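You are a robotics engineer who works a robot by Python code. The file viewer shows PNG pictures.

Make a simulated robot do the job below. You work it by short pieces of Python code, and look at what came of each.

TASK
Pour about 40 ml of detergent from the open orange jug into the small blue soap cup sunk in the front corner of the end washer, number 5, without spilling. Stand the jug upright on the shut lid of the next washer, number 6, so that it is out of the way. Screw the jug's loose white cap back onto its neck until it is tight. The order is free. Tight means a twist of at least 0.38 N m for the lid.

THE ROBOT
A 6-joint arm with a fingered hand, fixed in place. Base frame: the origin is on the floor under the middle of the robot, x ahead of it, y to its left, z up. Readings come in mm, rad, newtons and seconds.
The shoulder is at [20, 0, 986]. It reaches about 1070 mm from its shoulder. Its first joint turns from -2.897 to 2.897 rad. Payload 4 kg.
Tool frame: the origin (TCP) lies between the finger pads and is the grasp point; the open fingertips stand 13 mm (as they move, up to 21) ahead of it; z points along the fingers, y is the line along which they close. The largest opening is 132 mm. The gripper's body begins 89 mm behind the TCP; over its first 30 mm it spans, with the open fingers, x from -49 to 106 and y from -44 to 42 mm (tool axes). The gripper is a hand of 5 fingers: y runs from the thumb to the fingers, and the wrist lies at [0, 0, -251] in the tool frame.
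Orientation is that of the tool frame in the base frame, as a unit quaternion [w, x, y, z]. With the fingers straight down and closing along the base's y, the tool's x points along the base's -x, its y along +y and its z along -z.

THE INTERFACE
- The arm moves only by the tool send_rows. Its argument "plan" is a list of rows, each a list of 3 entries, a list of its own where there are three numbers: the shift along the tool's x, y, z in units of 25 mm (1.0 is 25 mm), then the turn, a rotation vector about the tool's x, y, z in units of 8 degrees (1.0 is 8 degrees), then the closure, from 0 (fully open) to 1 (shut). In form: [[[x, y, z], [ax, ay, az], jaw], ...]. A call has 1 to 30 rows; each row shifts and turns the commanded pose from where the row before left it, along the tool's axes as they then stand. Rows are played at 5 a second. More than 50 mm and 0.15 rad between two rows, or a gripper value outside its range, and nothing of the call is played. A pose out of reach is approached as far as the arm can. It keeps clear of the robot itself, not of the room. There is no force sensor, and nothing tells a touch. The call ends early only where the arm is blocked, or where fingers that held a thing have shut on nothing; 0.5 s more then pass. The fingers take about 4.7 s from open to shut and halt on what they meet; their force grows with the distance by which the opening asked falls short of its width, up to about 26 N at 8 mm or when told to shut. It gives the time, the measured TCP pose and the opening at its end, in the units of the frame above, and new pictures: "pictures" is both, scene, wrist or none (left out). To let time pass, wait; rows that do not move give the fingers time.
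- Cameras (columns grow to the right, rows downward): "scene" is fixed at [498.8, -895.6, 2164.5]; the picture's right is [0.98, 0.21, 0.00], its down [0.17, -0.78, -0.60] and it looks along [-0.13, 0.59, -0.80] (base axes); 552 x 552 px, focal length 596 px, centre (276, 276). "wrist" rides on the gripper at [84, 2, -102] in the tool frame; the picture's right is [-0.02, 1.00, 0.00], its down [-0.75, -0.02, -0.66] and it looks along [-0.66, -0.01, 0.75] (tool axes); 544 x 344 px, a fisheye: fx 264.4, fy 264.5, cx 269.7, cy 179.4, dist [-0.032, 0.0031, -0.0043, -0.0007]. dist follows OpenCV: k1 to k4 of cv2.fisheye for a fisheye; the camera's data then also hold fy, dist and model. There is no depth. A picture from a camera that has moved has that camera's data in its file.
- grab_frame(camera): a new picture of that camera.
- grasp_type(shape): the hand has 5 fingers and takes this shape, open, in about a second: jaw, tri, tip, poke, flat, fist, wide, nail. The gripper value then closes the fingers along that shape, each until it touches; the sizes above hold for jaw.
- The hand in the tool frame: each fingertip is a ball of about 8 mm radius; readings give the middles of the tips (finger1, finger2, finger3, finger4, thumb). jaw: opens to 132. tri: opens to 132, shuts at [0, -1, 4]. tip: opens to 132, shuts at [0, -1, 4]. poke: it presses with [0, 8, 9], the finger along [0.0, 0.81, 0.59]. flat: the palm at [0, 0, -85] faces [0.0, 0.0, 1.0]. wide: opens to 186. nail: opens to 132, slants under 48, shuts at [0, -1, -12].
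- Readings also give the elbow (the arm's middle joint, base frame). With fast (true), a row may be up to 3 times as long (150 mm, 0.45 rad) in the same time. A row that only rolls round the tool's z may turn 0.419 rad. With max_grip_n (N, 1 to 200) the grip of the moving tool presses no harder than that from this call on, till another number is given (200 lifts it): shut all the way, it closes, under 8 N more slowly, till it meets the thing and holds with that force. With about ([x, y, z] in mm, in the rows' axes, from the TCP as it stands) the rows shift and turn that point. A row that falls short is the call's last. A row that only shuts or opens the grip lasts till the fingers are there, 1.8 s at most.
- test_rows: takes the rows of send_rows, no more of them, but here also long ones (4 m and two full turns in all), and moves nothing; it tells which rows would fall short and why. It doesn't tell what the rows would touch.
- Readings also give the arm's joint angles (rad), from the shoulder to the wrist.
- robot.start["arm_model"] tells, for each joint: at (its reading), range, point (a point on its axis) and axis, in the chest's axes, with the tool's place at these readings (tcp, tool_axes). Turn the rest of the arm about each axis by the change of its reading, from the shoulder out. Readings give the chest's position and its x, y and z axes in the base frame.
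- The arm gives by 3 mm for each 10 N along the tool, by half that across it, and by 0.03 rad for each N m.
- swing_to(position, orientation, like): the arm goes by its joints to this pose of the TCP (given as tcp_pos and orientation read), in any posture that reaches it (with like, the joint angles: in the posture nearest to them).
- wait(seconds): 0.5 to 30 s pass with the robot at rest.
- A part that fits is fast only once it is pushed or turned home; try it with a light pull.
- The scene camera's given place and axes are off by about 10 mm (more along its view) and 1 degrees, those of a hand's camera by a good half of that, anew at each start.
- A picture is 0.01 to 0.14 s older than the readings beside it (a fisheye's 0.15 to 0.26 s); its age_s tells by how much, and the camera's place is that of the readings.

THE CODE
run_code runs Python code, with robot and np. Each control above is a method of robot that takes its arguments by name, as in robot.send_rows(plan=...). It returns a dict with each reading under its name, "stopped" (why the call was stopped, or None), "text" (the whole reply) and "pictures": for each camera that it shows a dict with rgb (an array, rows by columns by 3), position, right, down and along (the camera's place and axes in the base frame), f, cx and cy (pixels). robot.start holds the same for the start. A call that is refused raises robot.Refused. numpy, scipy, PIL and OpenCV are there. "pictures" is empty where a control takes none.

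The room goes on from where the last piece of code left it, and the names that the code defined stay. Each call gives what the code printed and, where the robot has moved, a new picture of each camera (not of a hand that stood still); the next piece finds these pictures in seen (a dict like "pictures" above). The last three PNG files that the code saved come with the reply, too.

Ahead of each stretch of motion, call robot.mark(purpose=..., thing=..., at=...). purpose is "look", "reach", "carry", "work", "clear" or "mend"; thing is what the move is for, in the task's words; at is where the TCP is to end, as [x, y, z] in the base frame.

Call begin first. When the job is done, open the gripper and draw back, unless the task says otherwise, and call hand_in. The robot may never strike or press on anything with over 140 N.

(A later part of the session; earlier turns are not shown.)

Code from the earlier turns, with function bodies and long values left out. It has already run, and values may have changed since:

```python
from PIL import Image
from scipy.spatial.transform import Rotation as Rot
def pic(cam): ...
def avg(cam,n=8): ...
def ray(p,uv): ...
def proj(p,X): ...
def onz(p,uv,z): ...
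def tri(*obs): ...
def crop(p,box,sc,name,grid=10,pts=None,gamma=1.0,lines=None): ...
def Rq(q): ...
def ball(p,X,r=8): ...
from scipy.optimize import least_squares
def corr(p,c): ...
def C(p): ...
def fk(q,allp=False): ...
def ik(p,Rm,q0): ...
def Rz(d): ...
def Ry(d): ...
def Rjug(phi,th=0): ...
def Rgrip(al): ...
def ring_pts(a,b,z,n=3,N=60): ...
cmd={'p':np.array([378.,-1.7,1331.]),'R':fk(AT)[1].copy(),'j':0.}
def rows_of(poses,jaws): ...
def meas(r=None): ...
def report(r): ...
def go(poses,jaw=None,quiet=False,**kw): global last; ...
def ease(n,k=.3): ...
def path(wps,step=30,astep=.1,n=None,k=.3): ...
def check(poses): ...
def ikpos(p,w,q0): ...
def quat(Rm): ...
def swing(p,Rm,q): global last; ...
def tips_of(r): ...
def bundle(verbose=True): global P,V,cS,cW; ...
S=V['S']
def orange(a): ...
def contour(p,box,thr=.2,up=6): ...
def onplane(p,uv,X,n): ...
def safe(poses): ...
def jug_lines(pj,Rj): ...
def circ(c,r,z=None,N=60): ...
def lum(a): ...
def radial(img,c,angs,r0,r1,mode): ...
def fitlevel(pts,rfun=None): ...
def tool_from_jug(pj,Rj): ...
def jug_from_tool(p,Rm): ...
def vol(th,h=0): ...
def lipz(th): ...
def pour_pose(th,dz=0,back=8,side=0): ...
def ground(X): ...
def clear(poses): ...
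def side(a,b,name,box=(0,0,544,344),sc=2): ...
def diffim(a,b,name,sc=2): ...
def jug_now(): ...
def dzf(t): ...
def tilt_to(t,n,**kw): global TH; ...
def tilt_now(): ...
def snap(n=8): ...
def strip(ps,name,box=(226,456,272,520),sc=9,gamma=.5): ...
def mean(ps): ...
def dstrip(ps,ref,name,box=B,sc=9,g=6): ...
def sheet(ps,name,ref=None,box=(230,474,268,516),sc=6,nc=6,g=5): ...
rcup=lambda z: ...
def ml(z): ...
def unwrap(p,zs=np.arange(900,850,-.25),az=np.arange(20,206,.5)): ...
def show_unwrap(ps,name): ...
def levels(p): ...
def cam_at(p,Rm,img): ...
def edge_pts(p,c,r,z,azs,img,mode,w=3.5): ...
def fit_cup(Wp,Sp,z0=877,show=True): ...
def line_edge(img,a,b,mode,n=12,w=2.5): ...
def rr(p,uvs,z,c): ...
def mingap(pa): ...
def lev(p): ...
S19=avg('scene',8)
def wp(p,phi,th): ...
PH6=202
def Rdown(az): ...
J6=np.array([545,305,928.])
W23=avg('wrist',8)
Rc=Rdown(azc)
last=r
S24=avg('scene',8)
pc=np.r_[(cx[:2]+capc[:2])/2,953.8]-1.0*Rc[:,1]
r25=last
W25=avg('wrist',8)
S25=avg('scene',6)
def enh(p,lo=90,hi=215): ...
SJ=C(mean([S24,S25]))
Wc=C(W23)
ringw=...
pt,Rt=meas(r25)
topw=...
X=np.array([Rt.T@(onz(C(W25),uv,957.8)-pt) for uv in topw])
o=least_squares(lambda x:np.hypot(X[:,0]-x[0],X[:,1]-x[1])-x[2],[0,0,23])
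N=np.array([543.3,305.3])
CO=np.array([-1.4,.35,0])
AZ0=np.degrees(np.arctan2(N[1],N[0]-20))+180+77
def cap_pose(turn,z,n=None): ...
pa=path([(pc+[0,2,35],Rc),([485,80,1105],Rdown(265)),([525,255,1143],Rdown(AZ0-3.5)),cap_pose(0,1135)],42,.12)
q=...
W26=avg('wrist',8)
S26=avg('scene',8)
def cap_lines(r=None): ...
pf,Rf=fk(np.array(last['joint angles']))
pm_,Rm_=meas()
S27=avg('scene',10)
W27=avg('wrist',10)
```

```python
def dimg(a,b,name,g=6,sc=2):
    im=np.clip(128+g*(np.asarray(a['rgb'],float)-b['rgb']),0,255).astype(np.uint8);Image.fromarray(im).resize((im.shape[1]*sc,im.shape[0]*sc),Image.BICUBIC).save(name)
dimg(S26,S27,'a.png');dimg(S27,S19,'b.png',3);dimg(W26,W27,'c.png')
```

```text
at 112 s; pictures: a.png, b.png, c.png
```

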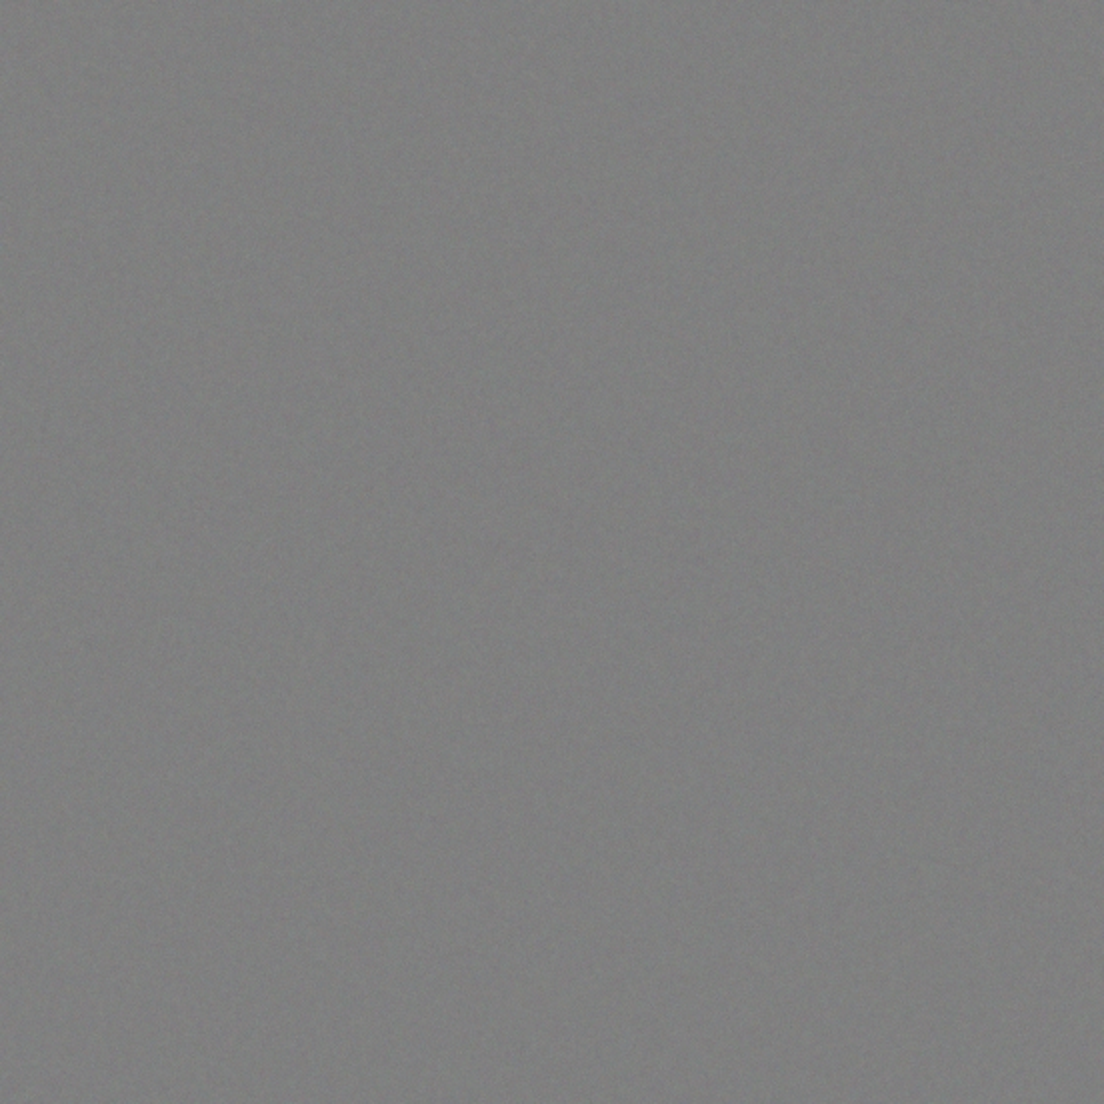

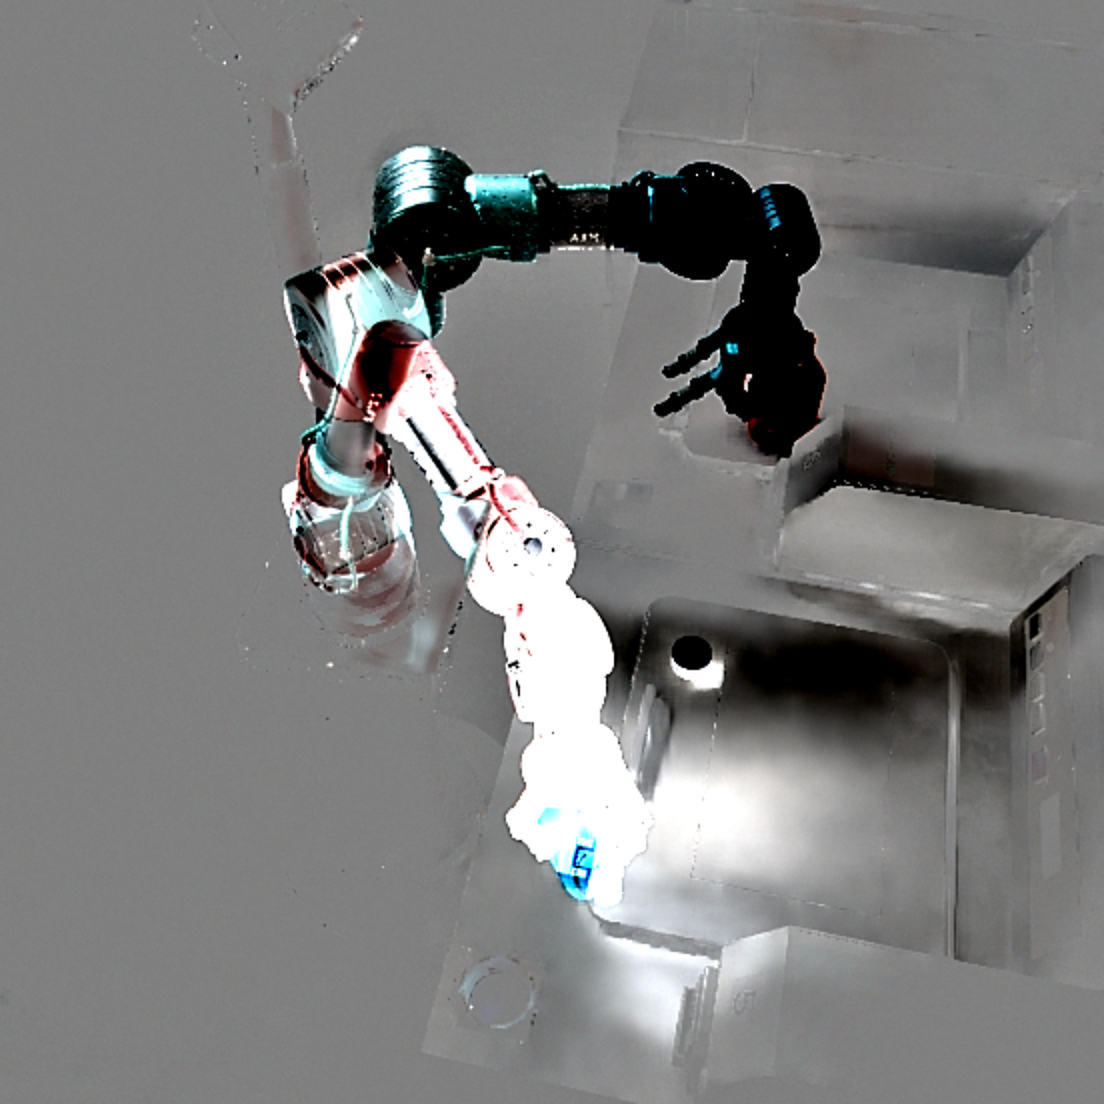

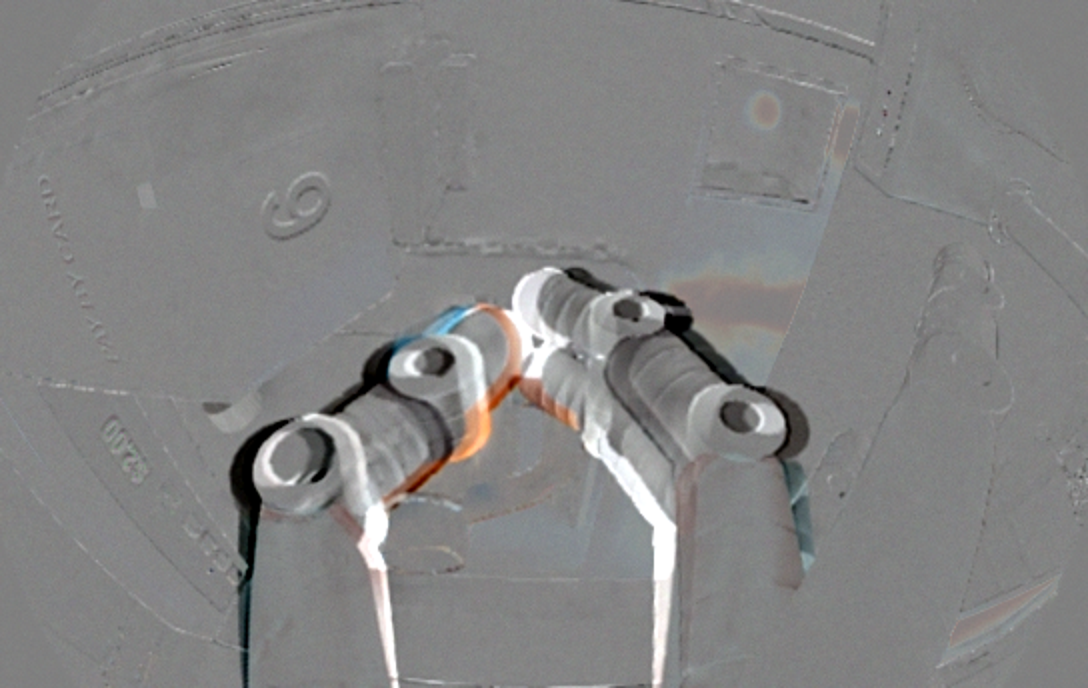

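```python
q=C(W27);q['rgb']=np.clip(W27['rgb']+8*(W26['rgb']-W27['rgb']),0,255)
crop(q,(50,80,170,240),6,'a.png')
for z in (925,945,960,1000): print(z,onz(q,(116,205),z))
crop(C(W27),(50,170,170,290),8,'b.png')
crop(S27,(400,170,552,290),8,'c.png',gamma=1.6)
for uv in [(422,202),(470,208),(510,214)]: print(onz(S,uv,936),onz(S,uv,958))
for uv in [(478,170),(503,180),(510,180)]: print(onz(S,uv,936),onz(S,uv,914))
```

```text
925 [774.939 407.873 925.   ]
945 [756.314 384.913 945.   ]
960 [742.345 367.692 960.   ]
1000 [ 705.095  321.771 1000.   ]
[629.217 373.937 936.   ] [626.787 351.24  958.   ]
[762.69  378.478 936.   ] [757.851 355.699 958.   ]
[871.97  378.271 936.   ] [865.159 355.496 958.   ]
[782.053 542.302 936.   ] [787.241 568.037 914.   ]
[854.084 513.958 936.   ] [860.572 539.182 914.   ]
[874.042 518.224 936.   ] [880.89  543.524 914.   ]
at 112 s; pictures: a.png, b.png, c.png
```

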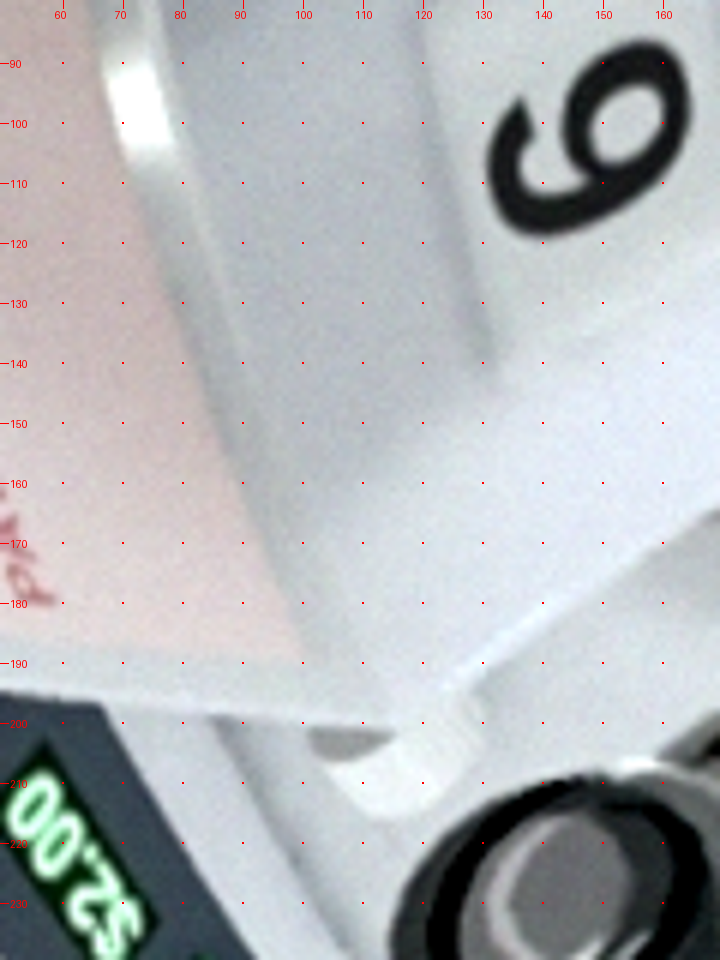

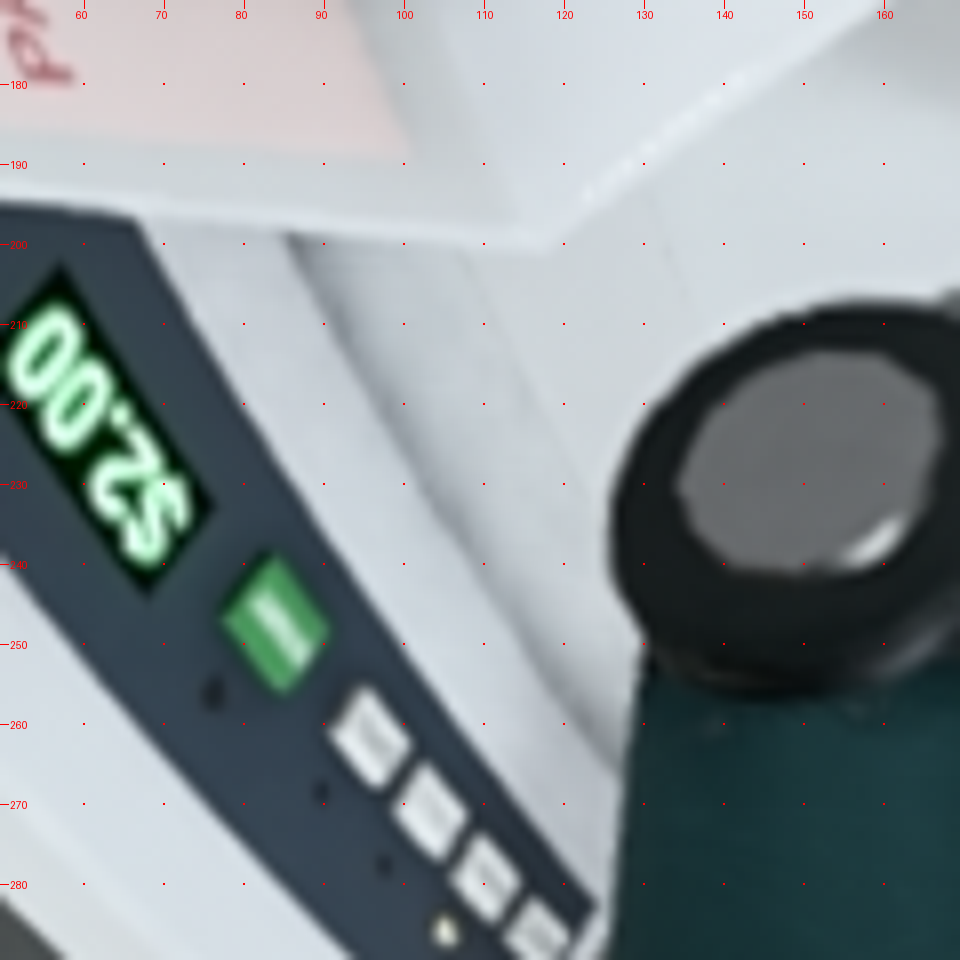

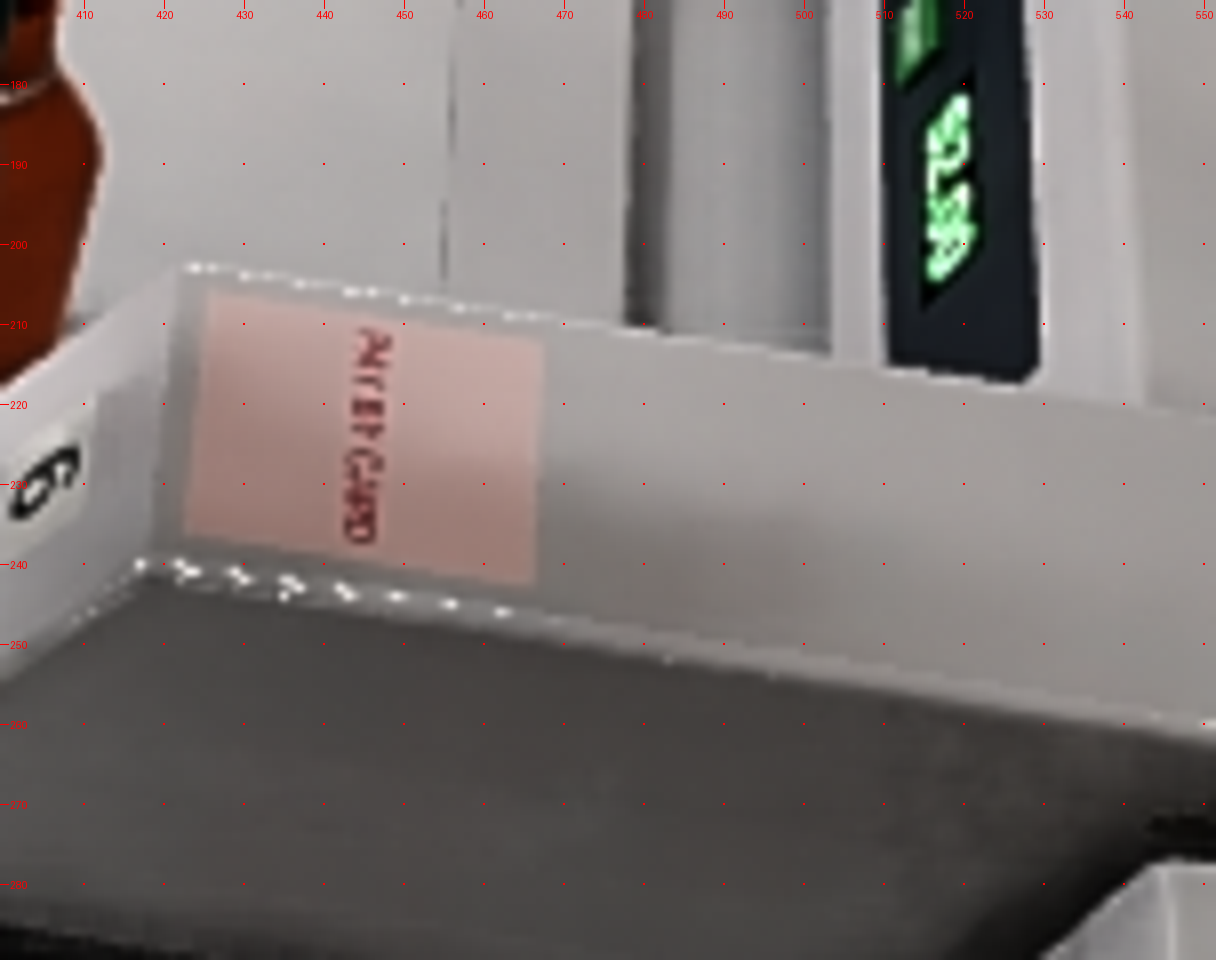

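```python
def Rtool(phi,al): return Rjug(phi)@Rgrip(al)
pa=path([([520,215,1162],Rtool(240,86)),([600,320,1168],Rtool(202,74))],35,.13)
q=last['joint angles']
for p,Rm in pa:
    q,e=ik(p,Rm,q);print(p.round(),q.round(2),round(e,1))
def jpath(q1,n,k=.3):
    q0=ik(cmd['p'],cmd['R'],last['joint angles'])[0];return [fk(q0+(q1-q0)*t) for t in ease(n,k)]
def hpath(wps,Rend,n,k=.3,qg=None):
    # position along a spline, wrist joints straight in joint space
    q0=ik(cmd['p'],cmd['R'],last['joint angles'])[0];q1,e=ik(np.array(wps[-1],float),Rend,q0 if qg is None else qg);assert e<.2,e
    pp=path([(w,cmd['R']) for w in wps],n=n,k=k);q=q0;out=[]
    for (p,_),t in zip(pp,ease(n,k)):
        q=ikpos(p,(q0+(q1-q0)*t)[4:],q);out.append((p,Rot.from_matrix(fk(q)[1]).as_matrix()))
    out[-1]=(out[-1][0],Rend);return out
pa=hpath([[520,215,1162],[600,320,1168]],Rtool(204,74),15)
check(pa);print([x[1][:,2].round(2).tolist() for x in pa])
```

```text
[ 497.  152. 1128.] [-0.31  0.23  0.    1.56  0.01  1.35 -2.89] 0.0
[ 497.  156. 1132.] [-0.31  0.23  0.    1.55 -0.01  1.36 -2.82] 0.0
[ 499.  163. 1137.] [-0.32  0.24  0.    1.53 -0.04  1.37 -2.72] 0.0
[ 502.  173. 1144.] [-0.32  0.25  0.    1.49 -0.1   1.39 -2.57] 0.0
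[ 506.  185. 1152.] [-0.32  0.26  0.    1.45 -0.17  1.41 -2.37] 0.0
[ 513.  199. 1158.] [-0.33  0.28  0.    1.41 -0.25  1.42 -2.17] 0.0
[ 519.  214. 1162.] [-0.34  0.3   0.    1.37 -0.29  1.41 -2.  ] 0.0
[ 528.  229. 1164.] [-0.36  0.31  0.    1.35 -0.28  1.39 -1.88] 0.0
[ 539.  246. 1165.] [-0.39  0.33  0.    1.32 -0.23  1.36 -1.78] 0.0
[ 552.  264. 1166.] [-0.42  0.35  0.    1.29 -0.15  1.33 -1.71] 0.0
[ 567.  282. 1167.] [-0.46  0.38  0.    1.25 -0.06  1.31 -1.65] 0.0
[ 580.  298. 1168.] [-0.49  0.41  0.    1.21  0.02  1.29 -1.61] 0.0
[ 590.  309. 1168.] [-0.52  0.43  0.    1.17  0.08  1.28 -1.58] 0.0
[ 597.  317. 1168.] [-0.53  0.45  0.    1.15  0.13  1.27 -1.57] 0.0
[ 600.  320. 1168.] [-0.54  0.46  0.    1.13  0.14  1.27 -1.56] 0.0
[ 497.  153. 1128.] [-0.32  0.23  0.    1.56  0.02  1.34 -2.9 ] 0.0 cam [ 502.   59. 1231.] J4 [ 418.  130. 1398.]
[ 499.  159. 1133.] [-0.33  0.23  0.    1.55  0.02  1.34 -2.85] 0.0 cam [ 498.   64. 1235.] J4 [ 416.  135. 1402.]
[ 502.  169. 1140.] [-0.34  0.23  0.    1.54  0.03  1.34 -2.78] 0.0 cam [ 493.   73. 1241.] J4 [ 413.  141. 1407.]
[ 506.  182. 1148.] [-0.37  0.23  0.    1.51  0.03  1.33 -2.68] 0.0 cam [ 487.   86. 1248.] J4 [ 411.  150. 1413.]
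[ 512.  198. 1157.] [-0.39  0.24  0.    1.48  0.04  1.33 -2.56] 0.0 cam [ 480.  102. 1254.] J4 [ 410.  162. 1419.]
[ 519.  214. 1162.] [-0.42  0.25  0.    1.45  0.05  1.32 -2.43] 0.0 cam [ 476.  120. 1256.] J4 [ 411.  174. 1422.]
[ 528.  230. 1163.] [-0.44  0.27  0.    1.41  0.06  1.31 -2.3 ] 0.0 cam [ 472.  140. 1255.] J4 [ 416.  186. 1422.]
[ 537.  245. 1165.] [-0.46  0.3   0.    1.37  0.06  1.3  -2.18] 0.0 cam [ 471.  160. 1253.] J4 [ 421.  199. 1421.]
[ 548.  261. 1166.] [-0.48  0.32  0.    1.33  0.07  1.3  -2.05] 0.0 cam [ 471.  181. 1251.] J4 [ 428.  211. 1420.]
[ 560.  277. 1167.] [-0.49  0.35  0.    1.29  0.08  1.29 -1.92] 0.0 cam [ 474.  203. 1248.] J4 [ 435.  223. 1419.]
[ 573.  291. 1168.] [-0.51  0.39  0.    1.24  0.09  1.28 -1.8 ] 0.0 cam [ 478.  226. 1246.] J4 [ 443.  235. 1417.]
[ 584.  304. 1168.] [-0.52  0.41  0.    1.2   0.09  1.28 -1.7 ] 0.0 cam [ 482.  245. 1243.] J4 [ 450.  244. 1415.]
[ 592.  312. 1168.] [-0.52  0.43  0.    1.17  0.1   1.27 -1.63] 0.0 cam [ 486.  259. 1242.] J4 [ 455.  251. 1413.]
[ 598.  318. 1168.] [-0.53  0.45  0.    1.15  0.1   1.27 -1.58] 0.0 cam [ 490.  268. 1240.] J4 [ 459.  255. 1412.]
[ 600.  320. 1168.] [-0.53  0.45  0.    1.14  0.1   1.27 -1.56] 0.0 cam [ 491.  271. 1240.] J4 [ 460.  257. 1411.]
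every row is in reach
fingertips at the last pose, as now bent (base frame): [[525.0, 398.0, 1169.0], [590.0, 318.0, 1161.0], [611.0, 326.0, 1168.0], [589.0, 423.0, 1185.0], [603.0, 314.0, 1166.0]]
[[0.01, -0.0, -1.0], [0.02, 0.0, -1.0], [0.04, 0.01, -1.0], [0.07, 0.02, -1.0], [0.1, 0.03, -0.99], [0.12, 0.04, -0.99], [0.14, 0.05, -0.99], [0.15, 0.06, -0.99], [0.17, 0.07, -0.98], [0.19, 0.08, -0.98], [0.21, 0.09, -0.97], [0.23, 0.1, -0.97], [0.24, 0.11, -0.96], [0.25, 0.11, -0.96], [0.25, 0.11, -0.96]]
at 112 s; pictures: scene, wrist
```

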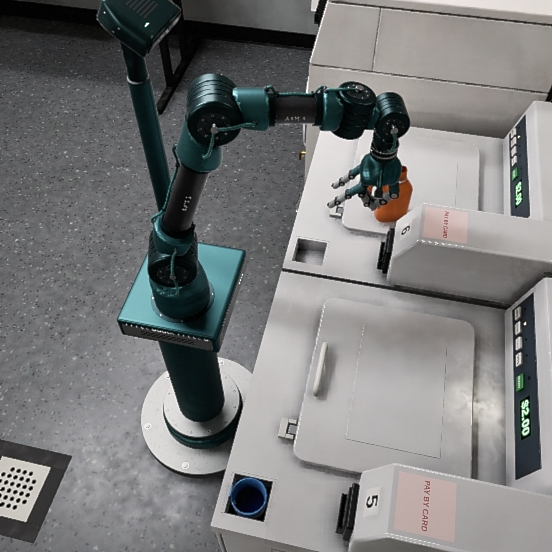

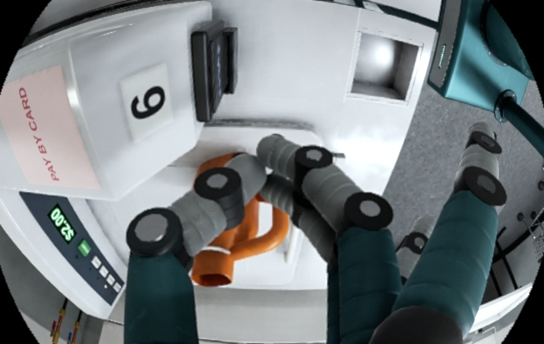

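```python
robot.mark(purpose='mend',thing='white cap, which slipped and rolled behind the coin box of washer 6',at=[600,320,1168])
go(pa,0.2);r28=last
W28=avg('wrist',10);S28=avg('scene',6)
crop(W28,(0,0,544,344),2,'a.png',grid=20,gamma=1.4)
side(SJ,S28,'b.png',box=(360,155,420,230),sc=10)
```

```text
t 115.1 stop None tcp [ 600.2  320.6 1168.2] err [0.2 0.6 0.2] fkerr [ 0.3 -0.6  0.7] rot [ 0.002 -0.001 -0.003] fkrot [0.0035, -0.0014, -0.0011] w 104.7 q [-0.531, 0.454, 0.0, 1.136, 0.117, 1.271, -1.576]
at 115 s; pictures: scene, wrist, a.png, b.png
```

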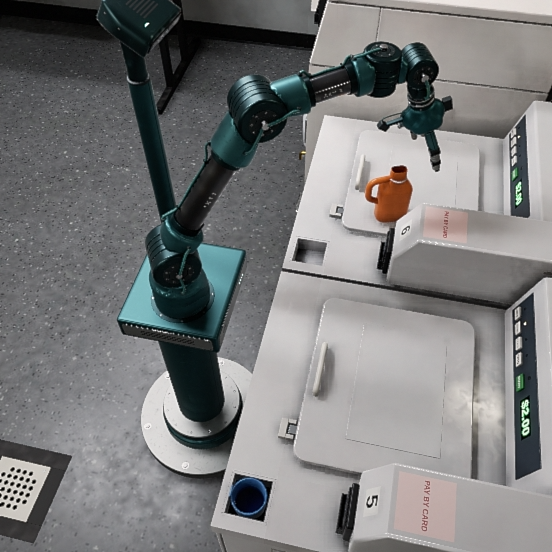

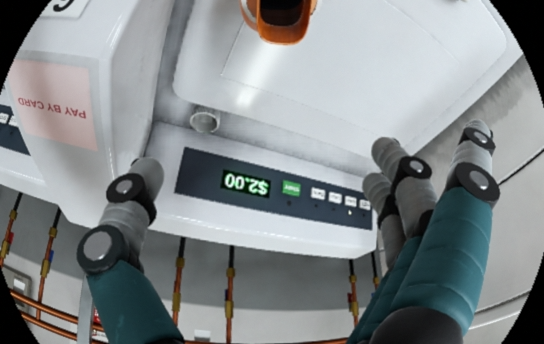

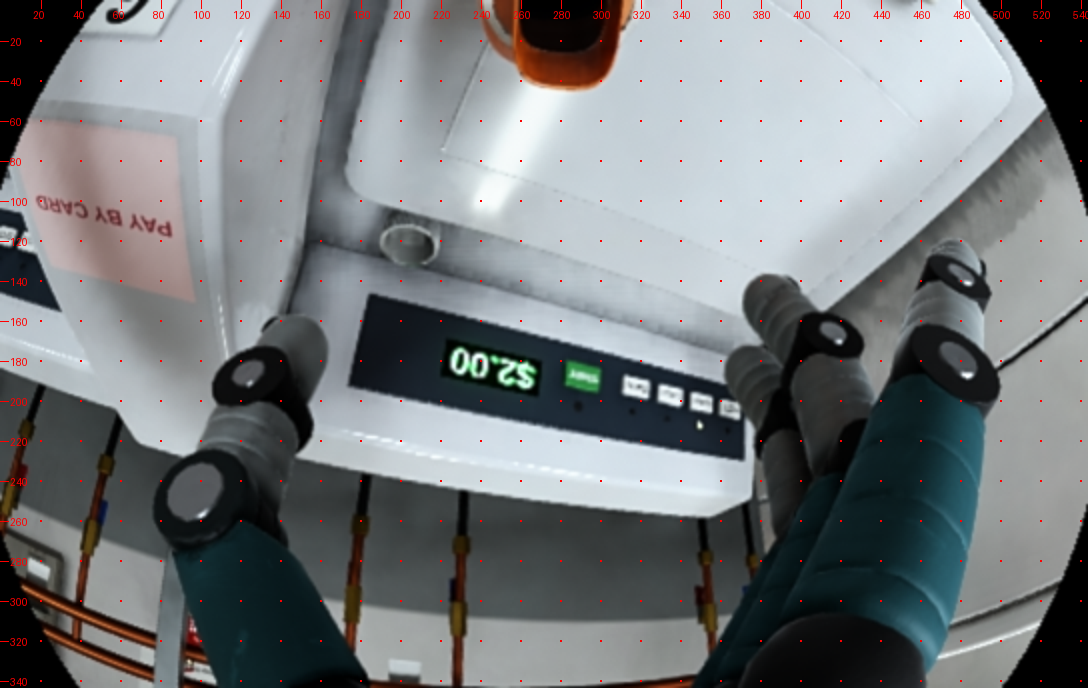

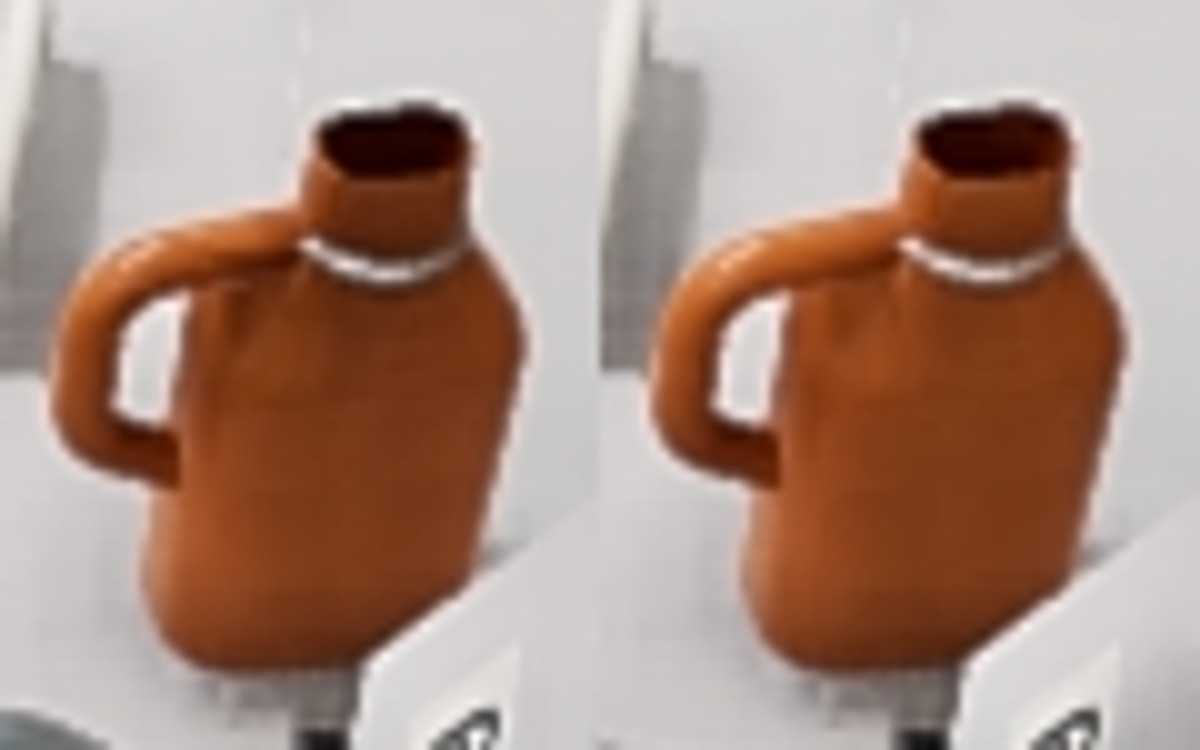

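```python
Wc=C(W28)
crop(Wc,(140,80,250,160),11,'a.png',gamma=1.2)
for z in (930,936,942,950):
    X=np.array([onz(Wc,uv,z) for uv in [(189.3,121),(219,122),(204,110),(204,132.3)]]);print(z,X.round(1).tolist())
print('console foot',[onz(Wc,uv,914).round(1) for uv in [(152,120),(180,125.5),(240,139),(300,157)]])
print('lid back',[onz(Wc,uv,935.5).round(1) for uv in [(190,102),(240,113.5),(300,133),(173,80),(178,40)]])
print('box foot',[onz(Wc,uv,914).round(1) for uv in [(156,85),(163,40)]],'box top',[onz(Wc,uv,1099).round(1) for uv in [(108,62),(112,160)]])
print('panel',tri((Wc,(184,146)),(S,(510,222))),tri((Wc,(173.5,192)),(S,(529,217))),tri((Wc,(290.5,187.5)),(S,(514,173.5))),tri((Wc,(371,229)),(S,(526,112))))
```

```text
930 [[830.2, 276.1, 930.0], [815.2, 324.8, 930.0], [796.9, 294.7, 930.0], [849.3, 306.3, 930.0]]
936 [[823.7, 276.2, 936.0], [809.0, 323.9, 936.0], [791.2, 294.4, 936.0], [842.5, 305.8, 936.0]]
942 [[817.3, 276.3, 942.0], [802.9, 323.0, 942.0], [785.4, 294.1, 942.0], [835.7, 305.3, 942.0]]
950 [[808.7, 276.4, 950.0], [794.7, 321.9, 950.0], [777.6, 293.8, 950.0], [826.6, 304.6, 950.0]]
console foot [array([867.3, 206.9, 914. ]), array([864.7, 261.1, 914. ]), array([861.1, 375.6, 914. ]), array([866.5, 504.8, 914. ])]
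lid back [array([782.2, 269.6, 935.5]), array([779. , 350.1, 935.5]), array([782.7, 457.8, 935.5]), array([747.6, 236.7, 935.5]), array([679.6, 231.5, 935.5])]
box foot [array([783. , 207.1, 914. ]), array([697.6, 206.5, 914. ])] box top [array([ 609.5,  211.6, 1099. ]), array([ 728.8,  207.9, 1099. ])]
panel (array([847.59 , 284.146, 983.977]), [12.3, 12.3]) (array([ 888.933,  276.587, 1034.664]), [0.8, 0.8]) (array([866.898, 479.962, 992.868]), [1.5, 1.5]) (array([ 891.879,  697.899, 1040.27 ]), [5.0, 5.0])
at 115 s; pictures: a.png
```

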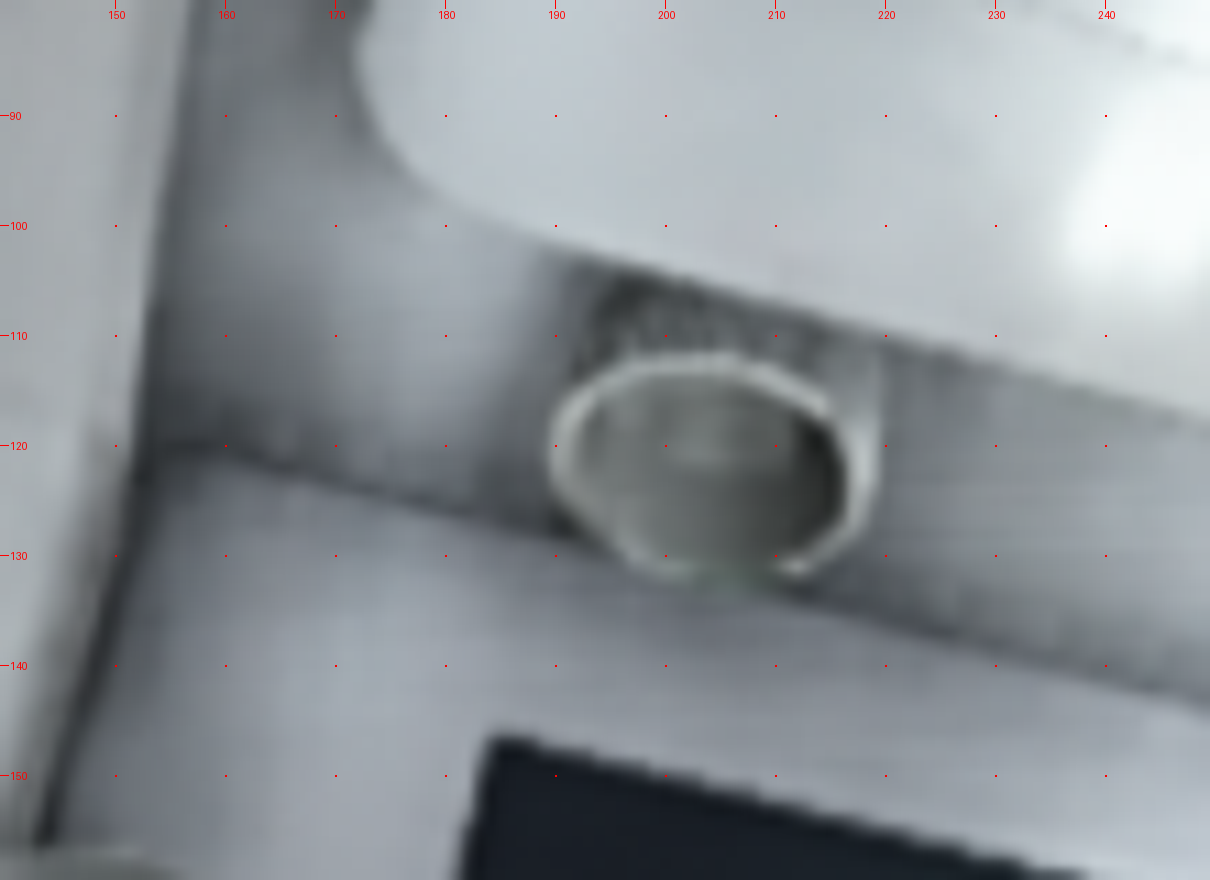

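```python
robot.mark(purpose='mend',thing='white cap, upside down behind the lid of washer 6',at=[818,300,932])
r=robot.grasp_type(shape='tip');last=r;cmd['j']=0.;print(r['text'])
crop(S28,(485,265,552,500),4,'a.png',gamma=1.3)
crop(V['W1'],(185,160,385,270),6,'b.png',gamma=1.3)
crop(C(W23),(140,170,360,315),5,'c.png',gamma=1.3)
```

```text
clock: 116.0
tcp_pos: [600.1, 320.4, 1168.1]
orientation: [0.137, -0.208, 0.968, 0.027]
grip_width: 131.9
shape: tip
fingertips: [[35.0, 101.5, -10.1], [11.6, 74.0, 4.8], [-10.8, 73.6, 5.2], [-34.5, 102.6, -12.7], [0.1, -74.9, 4.1]]
joint angles: [-0.531, 0.454, 0.0, 1.138, 0.115, 1.269, -1.578]
elbow: [222.1, 119.7, 1378.2]
chest position: [0.1, -0.3, 985.3]
chest axes: [[1.0, 0.0, 0.0], [0.0, 1.0, 0.0], [0.0, 0.0, 1.0]]
at 116 s; pictures: scene, wrist, a.png, b.png, c.png
```

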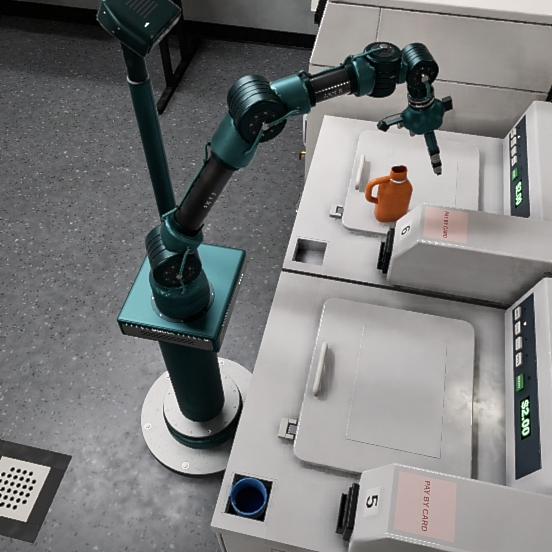

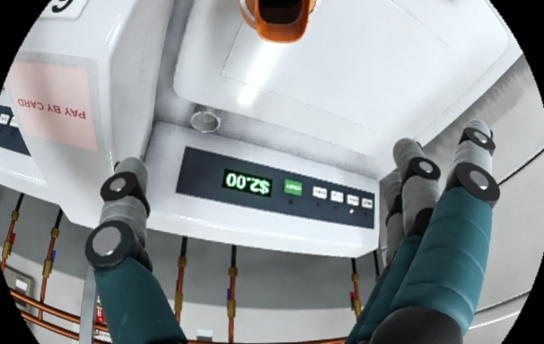

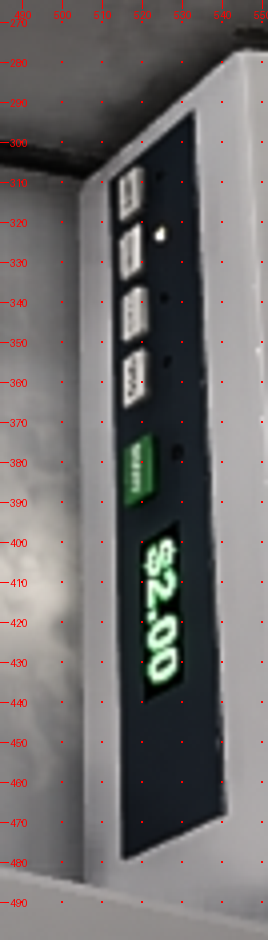

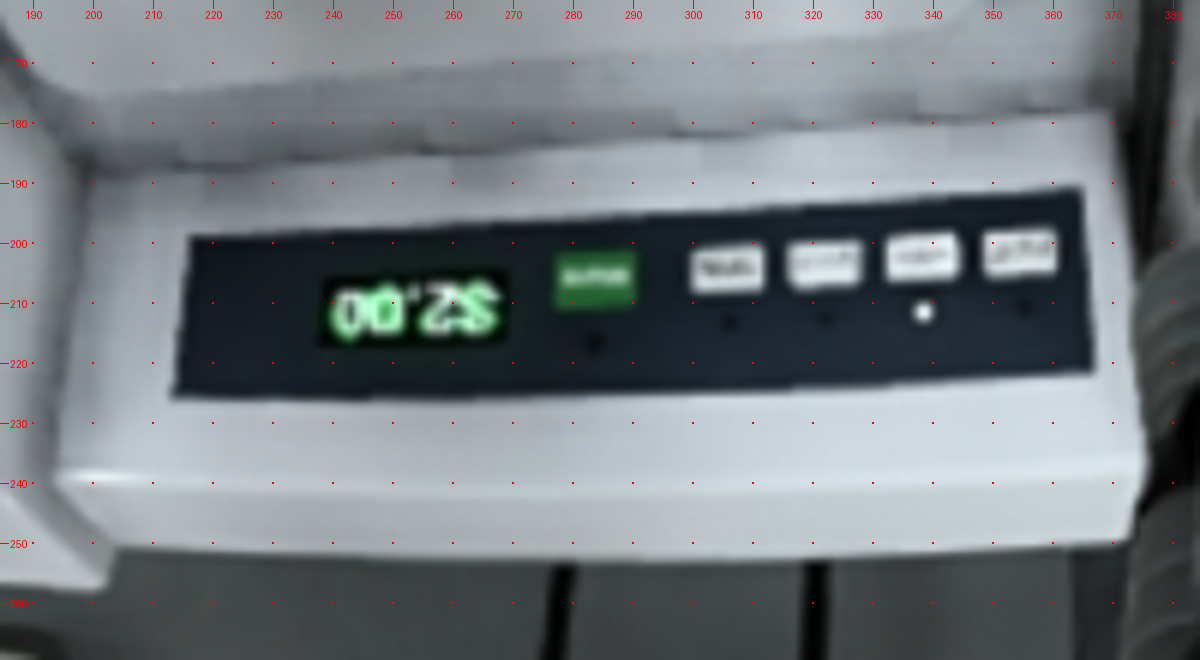

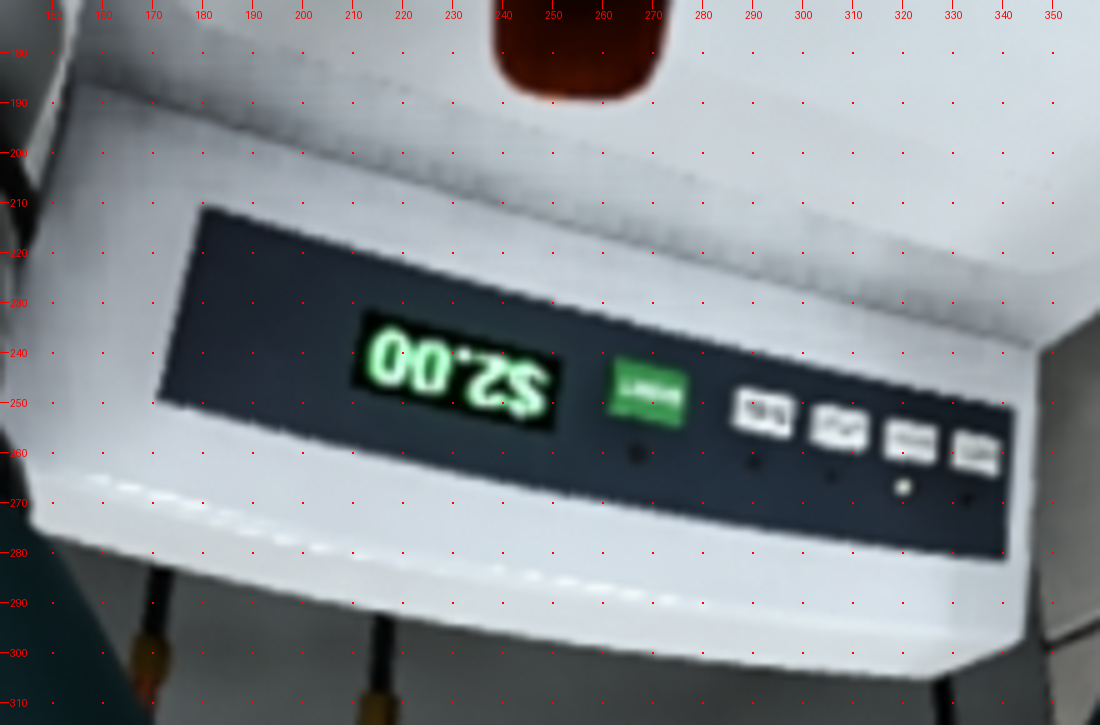

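```python
for a,b in (((514.8,479.5),(216,198.7)),((541,468),(213,225.8)),((512,311.5),(365,190.5)),((532.8,292),(367,221.7)),((504.3,309.5),(370,178.3))): print(*tri((S,a),(V['W1'],b)))
print([onz(S,uv,914).round(1) for uv in [(504.7,400),(505.7,480),(503,190)]],[onz(S,uv,935.5).round(1) for uv in [(473.3,400),(478,180)]])
for a,b in (((184,146),(180,210.7)),((173.5,192),(170.7,249.3))): print(*tri((C(W28),a),(C(W23),b)))
print([onz(C(W23),uv,914).round(1) for uv in [(180,191),(250,211)]])
CP=np.array([817,300.])
def Rx_(d):return Rot.from_euler('x',d,degrees=True).as_matrix()
TI=np.array([[35,100,-10],[12,29,5],[-12,29,5],[-35,100,-10],[0,-33,3],[95,0,-102],[-51,0,-90],[0,-58,-45]])
for al,phi,ln in ((70,180,0),(70,178,3),(68,176,4),(73,178,2),(65,178,3)):
    Rm=Rtool(phi,al)@Rx_(-ln)
    if Rm[2,1]<0: Rm=Rtool(phi,al)@Rx_(ln)
    p=np.r_[CP,931.5];print(al,phi,ln,*ik(p,Rm,[-.36,1,0,.7,0,1,-1.57]));print((p+TI@Rm.T).round(1).tolist())
```

```text
[ 863.442 -388.493  956.277] [0.6, 0.6]
[ 887.408 -388.617 1034.915] [1.3, 1.3]
[867.309  31.648 952.373] [1.2, 1.2]
[ 888.165   31.965 1035.637] [0.8, 0.8]
[855.002  50.05  925.972] [2.1, 2.1]
[array([ 858.4, -191.2,  914. ]), array([ 858.6, -375.6,  914. ]), array([860.2, 495.9, 914. ])] [array([ 784.3, -218. ,  935.5]), array([782.9, 499.3, 935.5])]
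[881.98  277.814 943.204] [0.8, 0.8]
[ 903.117  277.351 1026.743] [1.2, 1.2]
[array([852.8, 266. , 914. ]), array([848.5, 425.3, 914. ])]
70 180 0 [-0.434  1.058  0.     0.642  0.323  1.101 -1.45 ] 1.7891056751635035e-13
[[780.7, 400.0, 928.9], [807.4, 329.0, 922.7], [830.0, 329.0, 930.9], [846.5, 400.0, 952.9], [818.0, 267.0, 928.7], [692.8, 300.0, 994.9], [834.1, 300.0, 1033.5], [801.6, 242.0, 973.8]]
70 178 3 [-0.409  1.027  0.     0.709  0.204  1.057 -1.331] 1.8923620170014216e-13
[[782.4, 400.6, 933.8], [807.9, 329.6, 924.1], [830.5, 328.8, 932.3], [848.1, 398.3, 957.8], [817.5, 267.2, 927.1], [692.8, 299.0, 994.7], [834.0, 294.7, 1033.4], [800.6, 240.3, 970.9]]
68 176 4 [-0.412  0.993  0.     0.791  0.199  0.973 -1.289] 1.3660197134682432e-13
[[785.2, 401.5, 934.1], [809.1, 329.9, 924.3], [831.2, 328.4, 933.2], [849.9, 397.0, 960.3], [816.7, 267.2, 926.6], [690.6, 301.7, 990.3], [830.2, 292.8, 1033.8], [797.5, 240.2, 969.4]]
73 178 2 [-0.415  1.105  0.     0.529  0.276  1.212 -1.399] 3.0079068866030955e-13
[[783.1, 400.8, 934.2], [807.7, 329.5, 924.2], [830.7, 328.7, 931.2], [850.0, 398.5, 954.6], [817.1, 267.1, 927.5], [696.3, 300.7, 1001.2], [839.4, 296.1, 1032.4], [802.4, 240.9, 972.6]]
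65 178 3 [-0.423  0.96   0.     0.877  0.219  0.875 -1.324] 4.778613285982452e-13
[[782.3, 400.6, 930.5], [808.6, 329.5, 923.3], [830.4, 328.8, 933.4], [845.7, 398.4, 960.1], [817.9, 267.2, 927.2], [687.7, 299.2, 983.7], [825.1, 295.0, 1034.5], [797.2, 240.4, 969.5]]
at 116 s; pictures: none, as the robot has not moved
```

```python
Rk=Rtool(175.5,70)@Rx_(-4)
if Rk[2,1]<0: Rk=Rtool(175.5,70)@Rx_(4)
pk=np.r_[CP,931.5]
pa=hpath([[715,322,1110],pk-70*Rk[:,2]+[0,4,0]],Rk,12)
q=last['joint angles']
for p,Rm in pa:
    q,e=ik(p,Rm,q);print(p.round(),q.round(2),(p+Rm@[95,0,-102]).round(),fk(q,1)[2][4].round())
go(safe(pa),.42,max_grip_n=3);r29=last;print(last['fingertips'])
W29=avg('wrist',10);S29=avg('scene',4)
crop(C(W29),(110,30,510,290),3,'a.png',grid=20,lines=[circ(CP,24,936),circ(CP,24,914)])
```

```text
[ 606.  320. 1166.] [-0.53  0.47  0.    1.12  0.11  1.27 -1.56] [ 496.  273. 1238.] [ 465.  258. 1409.]
[ 620.  321. 1162.] [-0.52  0.49  0.    1.09  0.11  1.26 -1.54] [ 508.  276. 1232.] [ 476.  259. 1404.]
[ 642.  321. 1154.] [-0.51  0.53  0.    1.05  0.12  1.25 -1.52] [ 528.  280. 1222.] [ 492.  262. 1394.]
[ 670.  322. 1141.] [-0.49  0.59  0.    0.99  0.14  1.23 -1.5 ] [ 552.  286. 1206.] [ 514.  265. 1379.]
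[ 696.  322. 1125.] [-0.48  0.65  0.    0.93  0.16  1.21 -1.47] [ 575.  292. 1188.] [ 535.  268. 1362.]
[ 719.  322. 1107.] [-0.47  0.7   0.    0.88  0.17  1.2  -1.44] [ 596.  298. 1169.] [ 553.  272. 1343.]
[ 739.  320. 1086.] [-0.46  0.76  0.    0.84  0.19  1.18 -1.41] [ 615.  302. 1148.] [ 571.  274. 1323.]
[ 758.  316. 1062.] [-0.45  0.81  0.    0.8   0.21  1.16 -1.38] [ 633.  304. 1124.] [ 588.  275. 1300.]
[ 774.  310. 1037.] [-0.44  0.86  0.    0.77  0.22  1.14 -1.35] [ 649.  304. 1098.] [ 604.  275. 1276.]
[ 785.  306. 1016.] [-0.43  0.89  0.    0.76  0.23  1.13 -1.33] [ 660.  304. 1079.] [ 615.  275. 1258.]
[ 791.  302. 1003.] [-0.43  0.92  0.    0.75  0.24  1.12 -1.32] [ 666.  304. 1066.] [ 621.  275. 1246.]
[793. 301. 997.] [-0.43  0.93  0.    0.74  0.24  1.12 -1.31] [ 669.  304. 1060.] [ 624.  275. 1241.]
t 119.0 stop None tcp [793.5 301.1 998. ] err [0.7 0.1 0.9] fkerr [ 0.4 -0.3 -0.2] rot [ 0.003 -0.002 -0.002] fkrot [0.0018, -0.0008, -0.0021] w 77.0 q [-0.428, 0.927, 0.0, 0.74, 0.248, 1.122, -1.321]
[[34.6, 98.1, -9.2], [12.0, 46.2, 4.2], [-12.3, 45.6, 5.0], [-35.1, 97.2, -7.6], [0.2, -48.6, 2.6]]
at 119 s; pictures: scene, wrist, a.png
```

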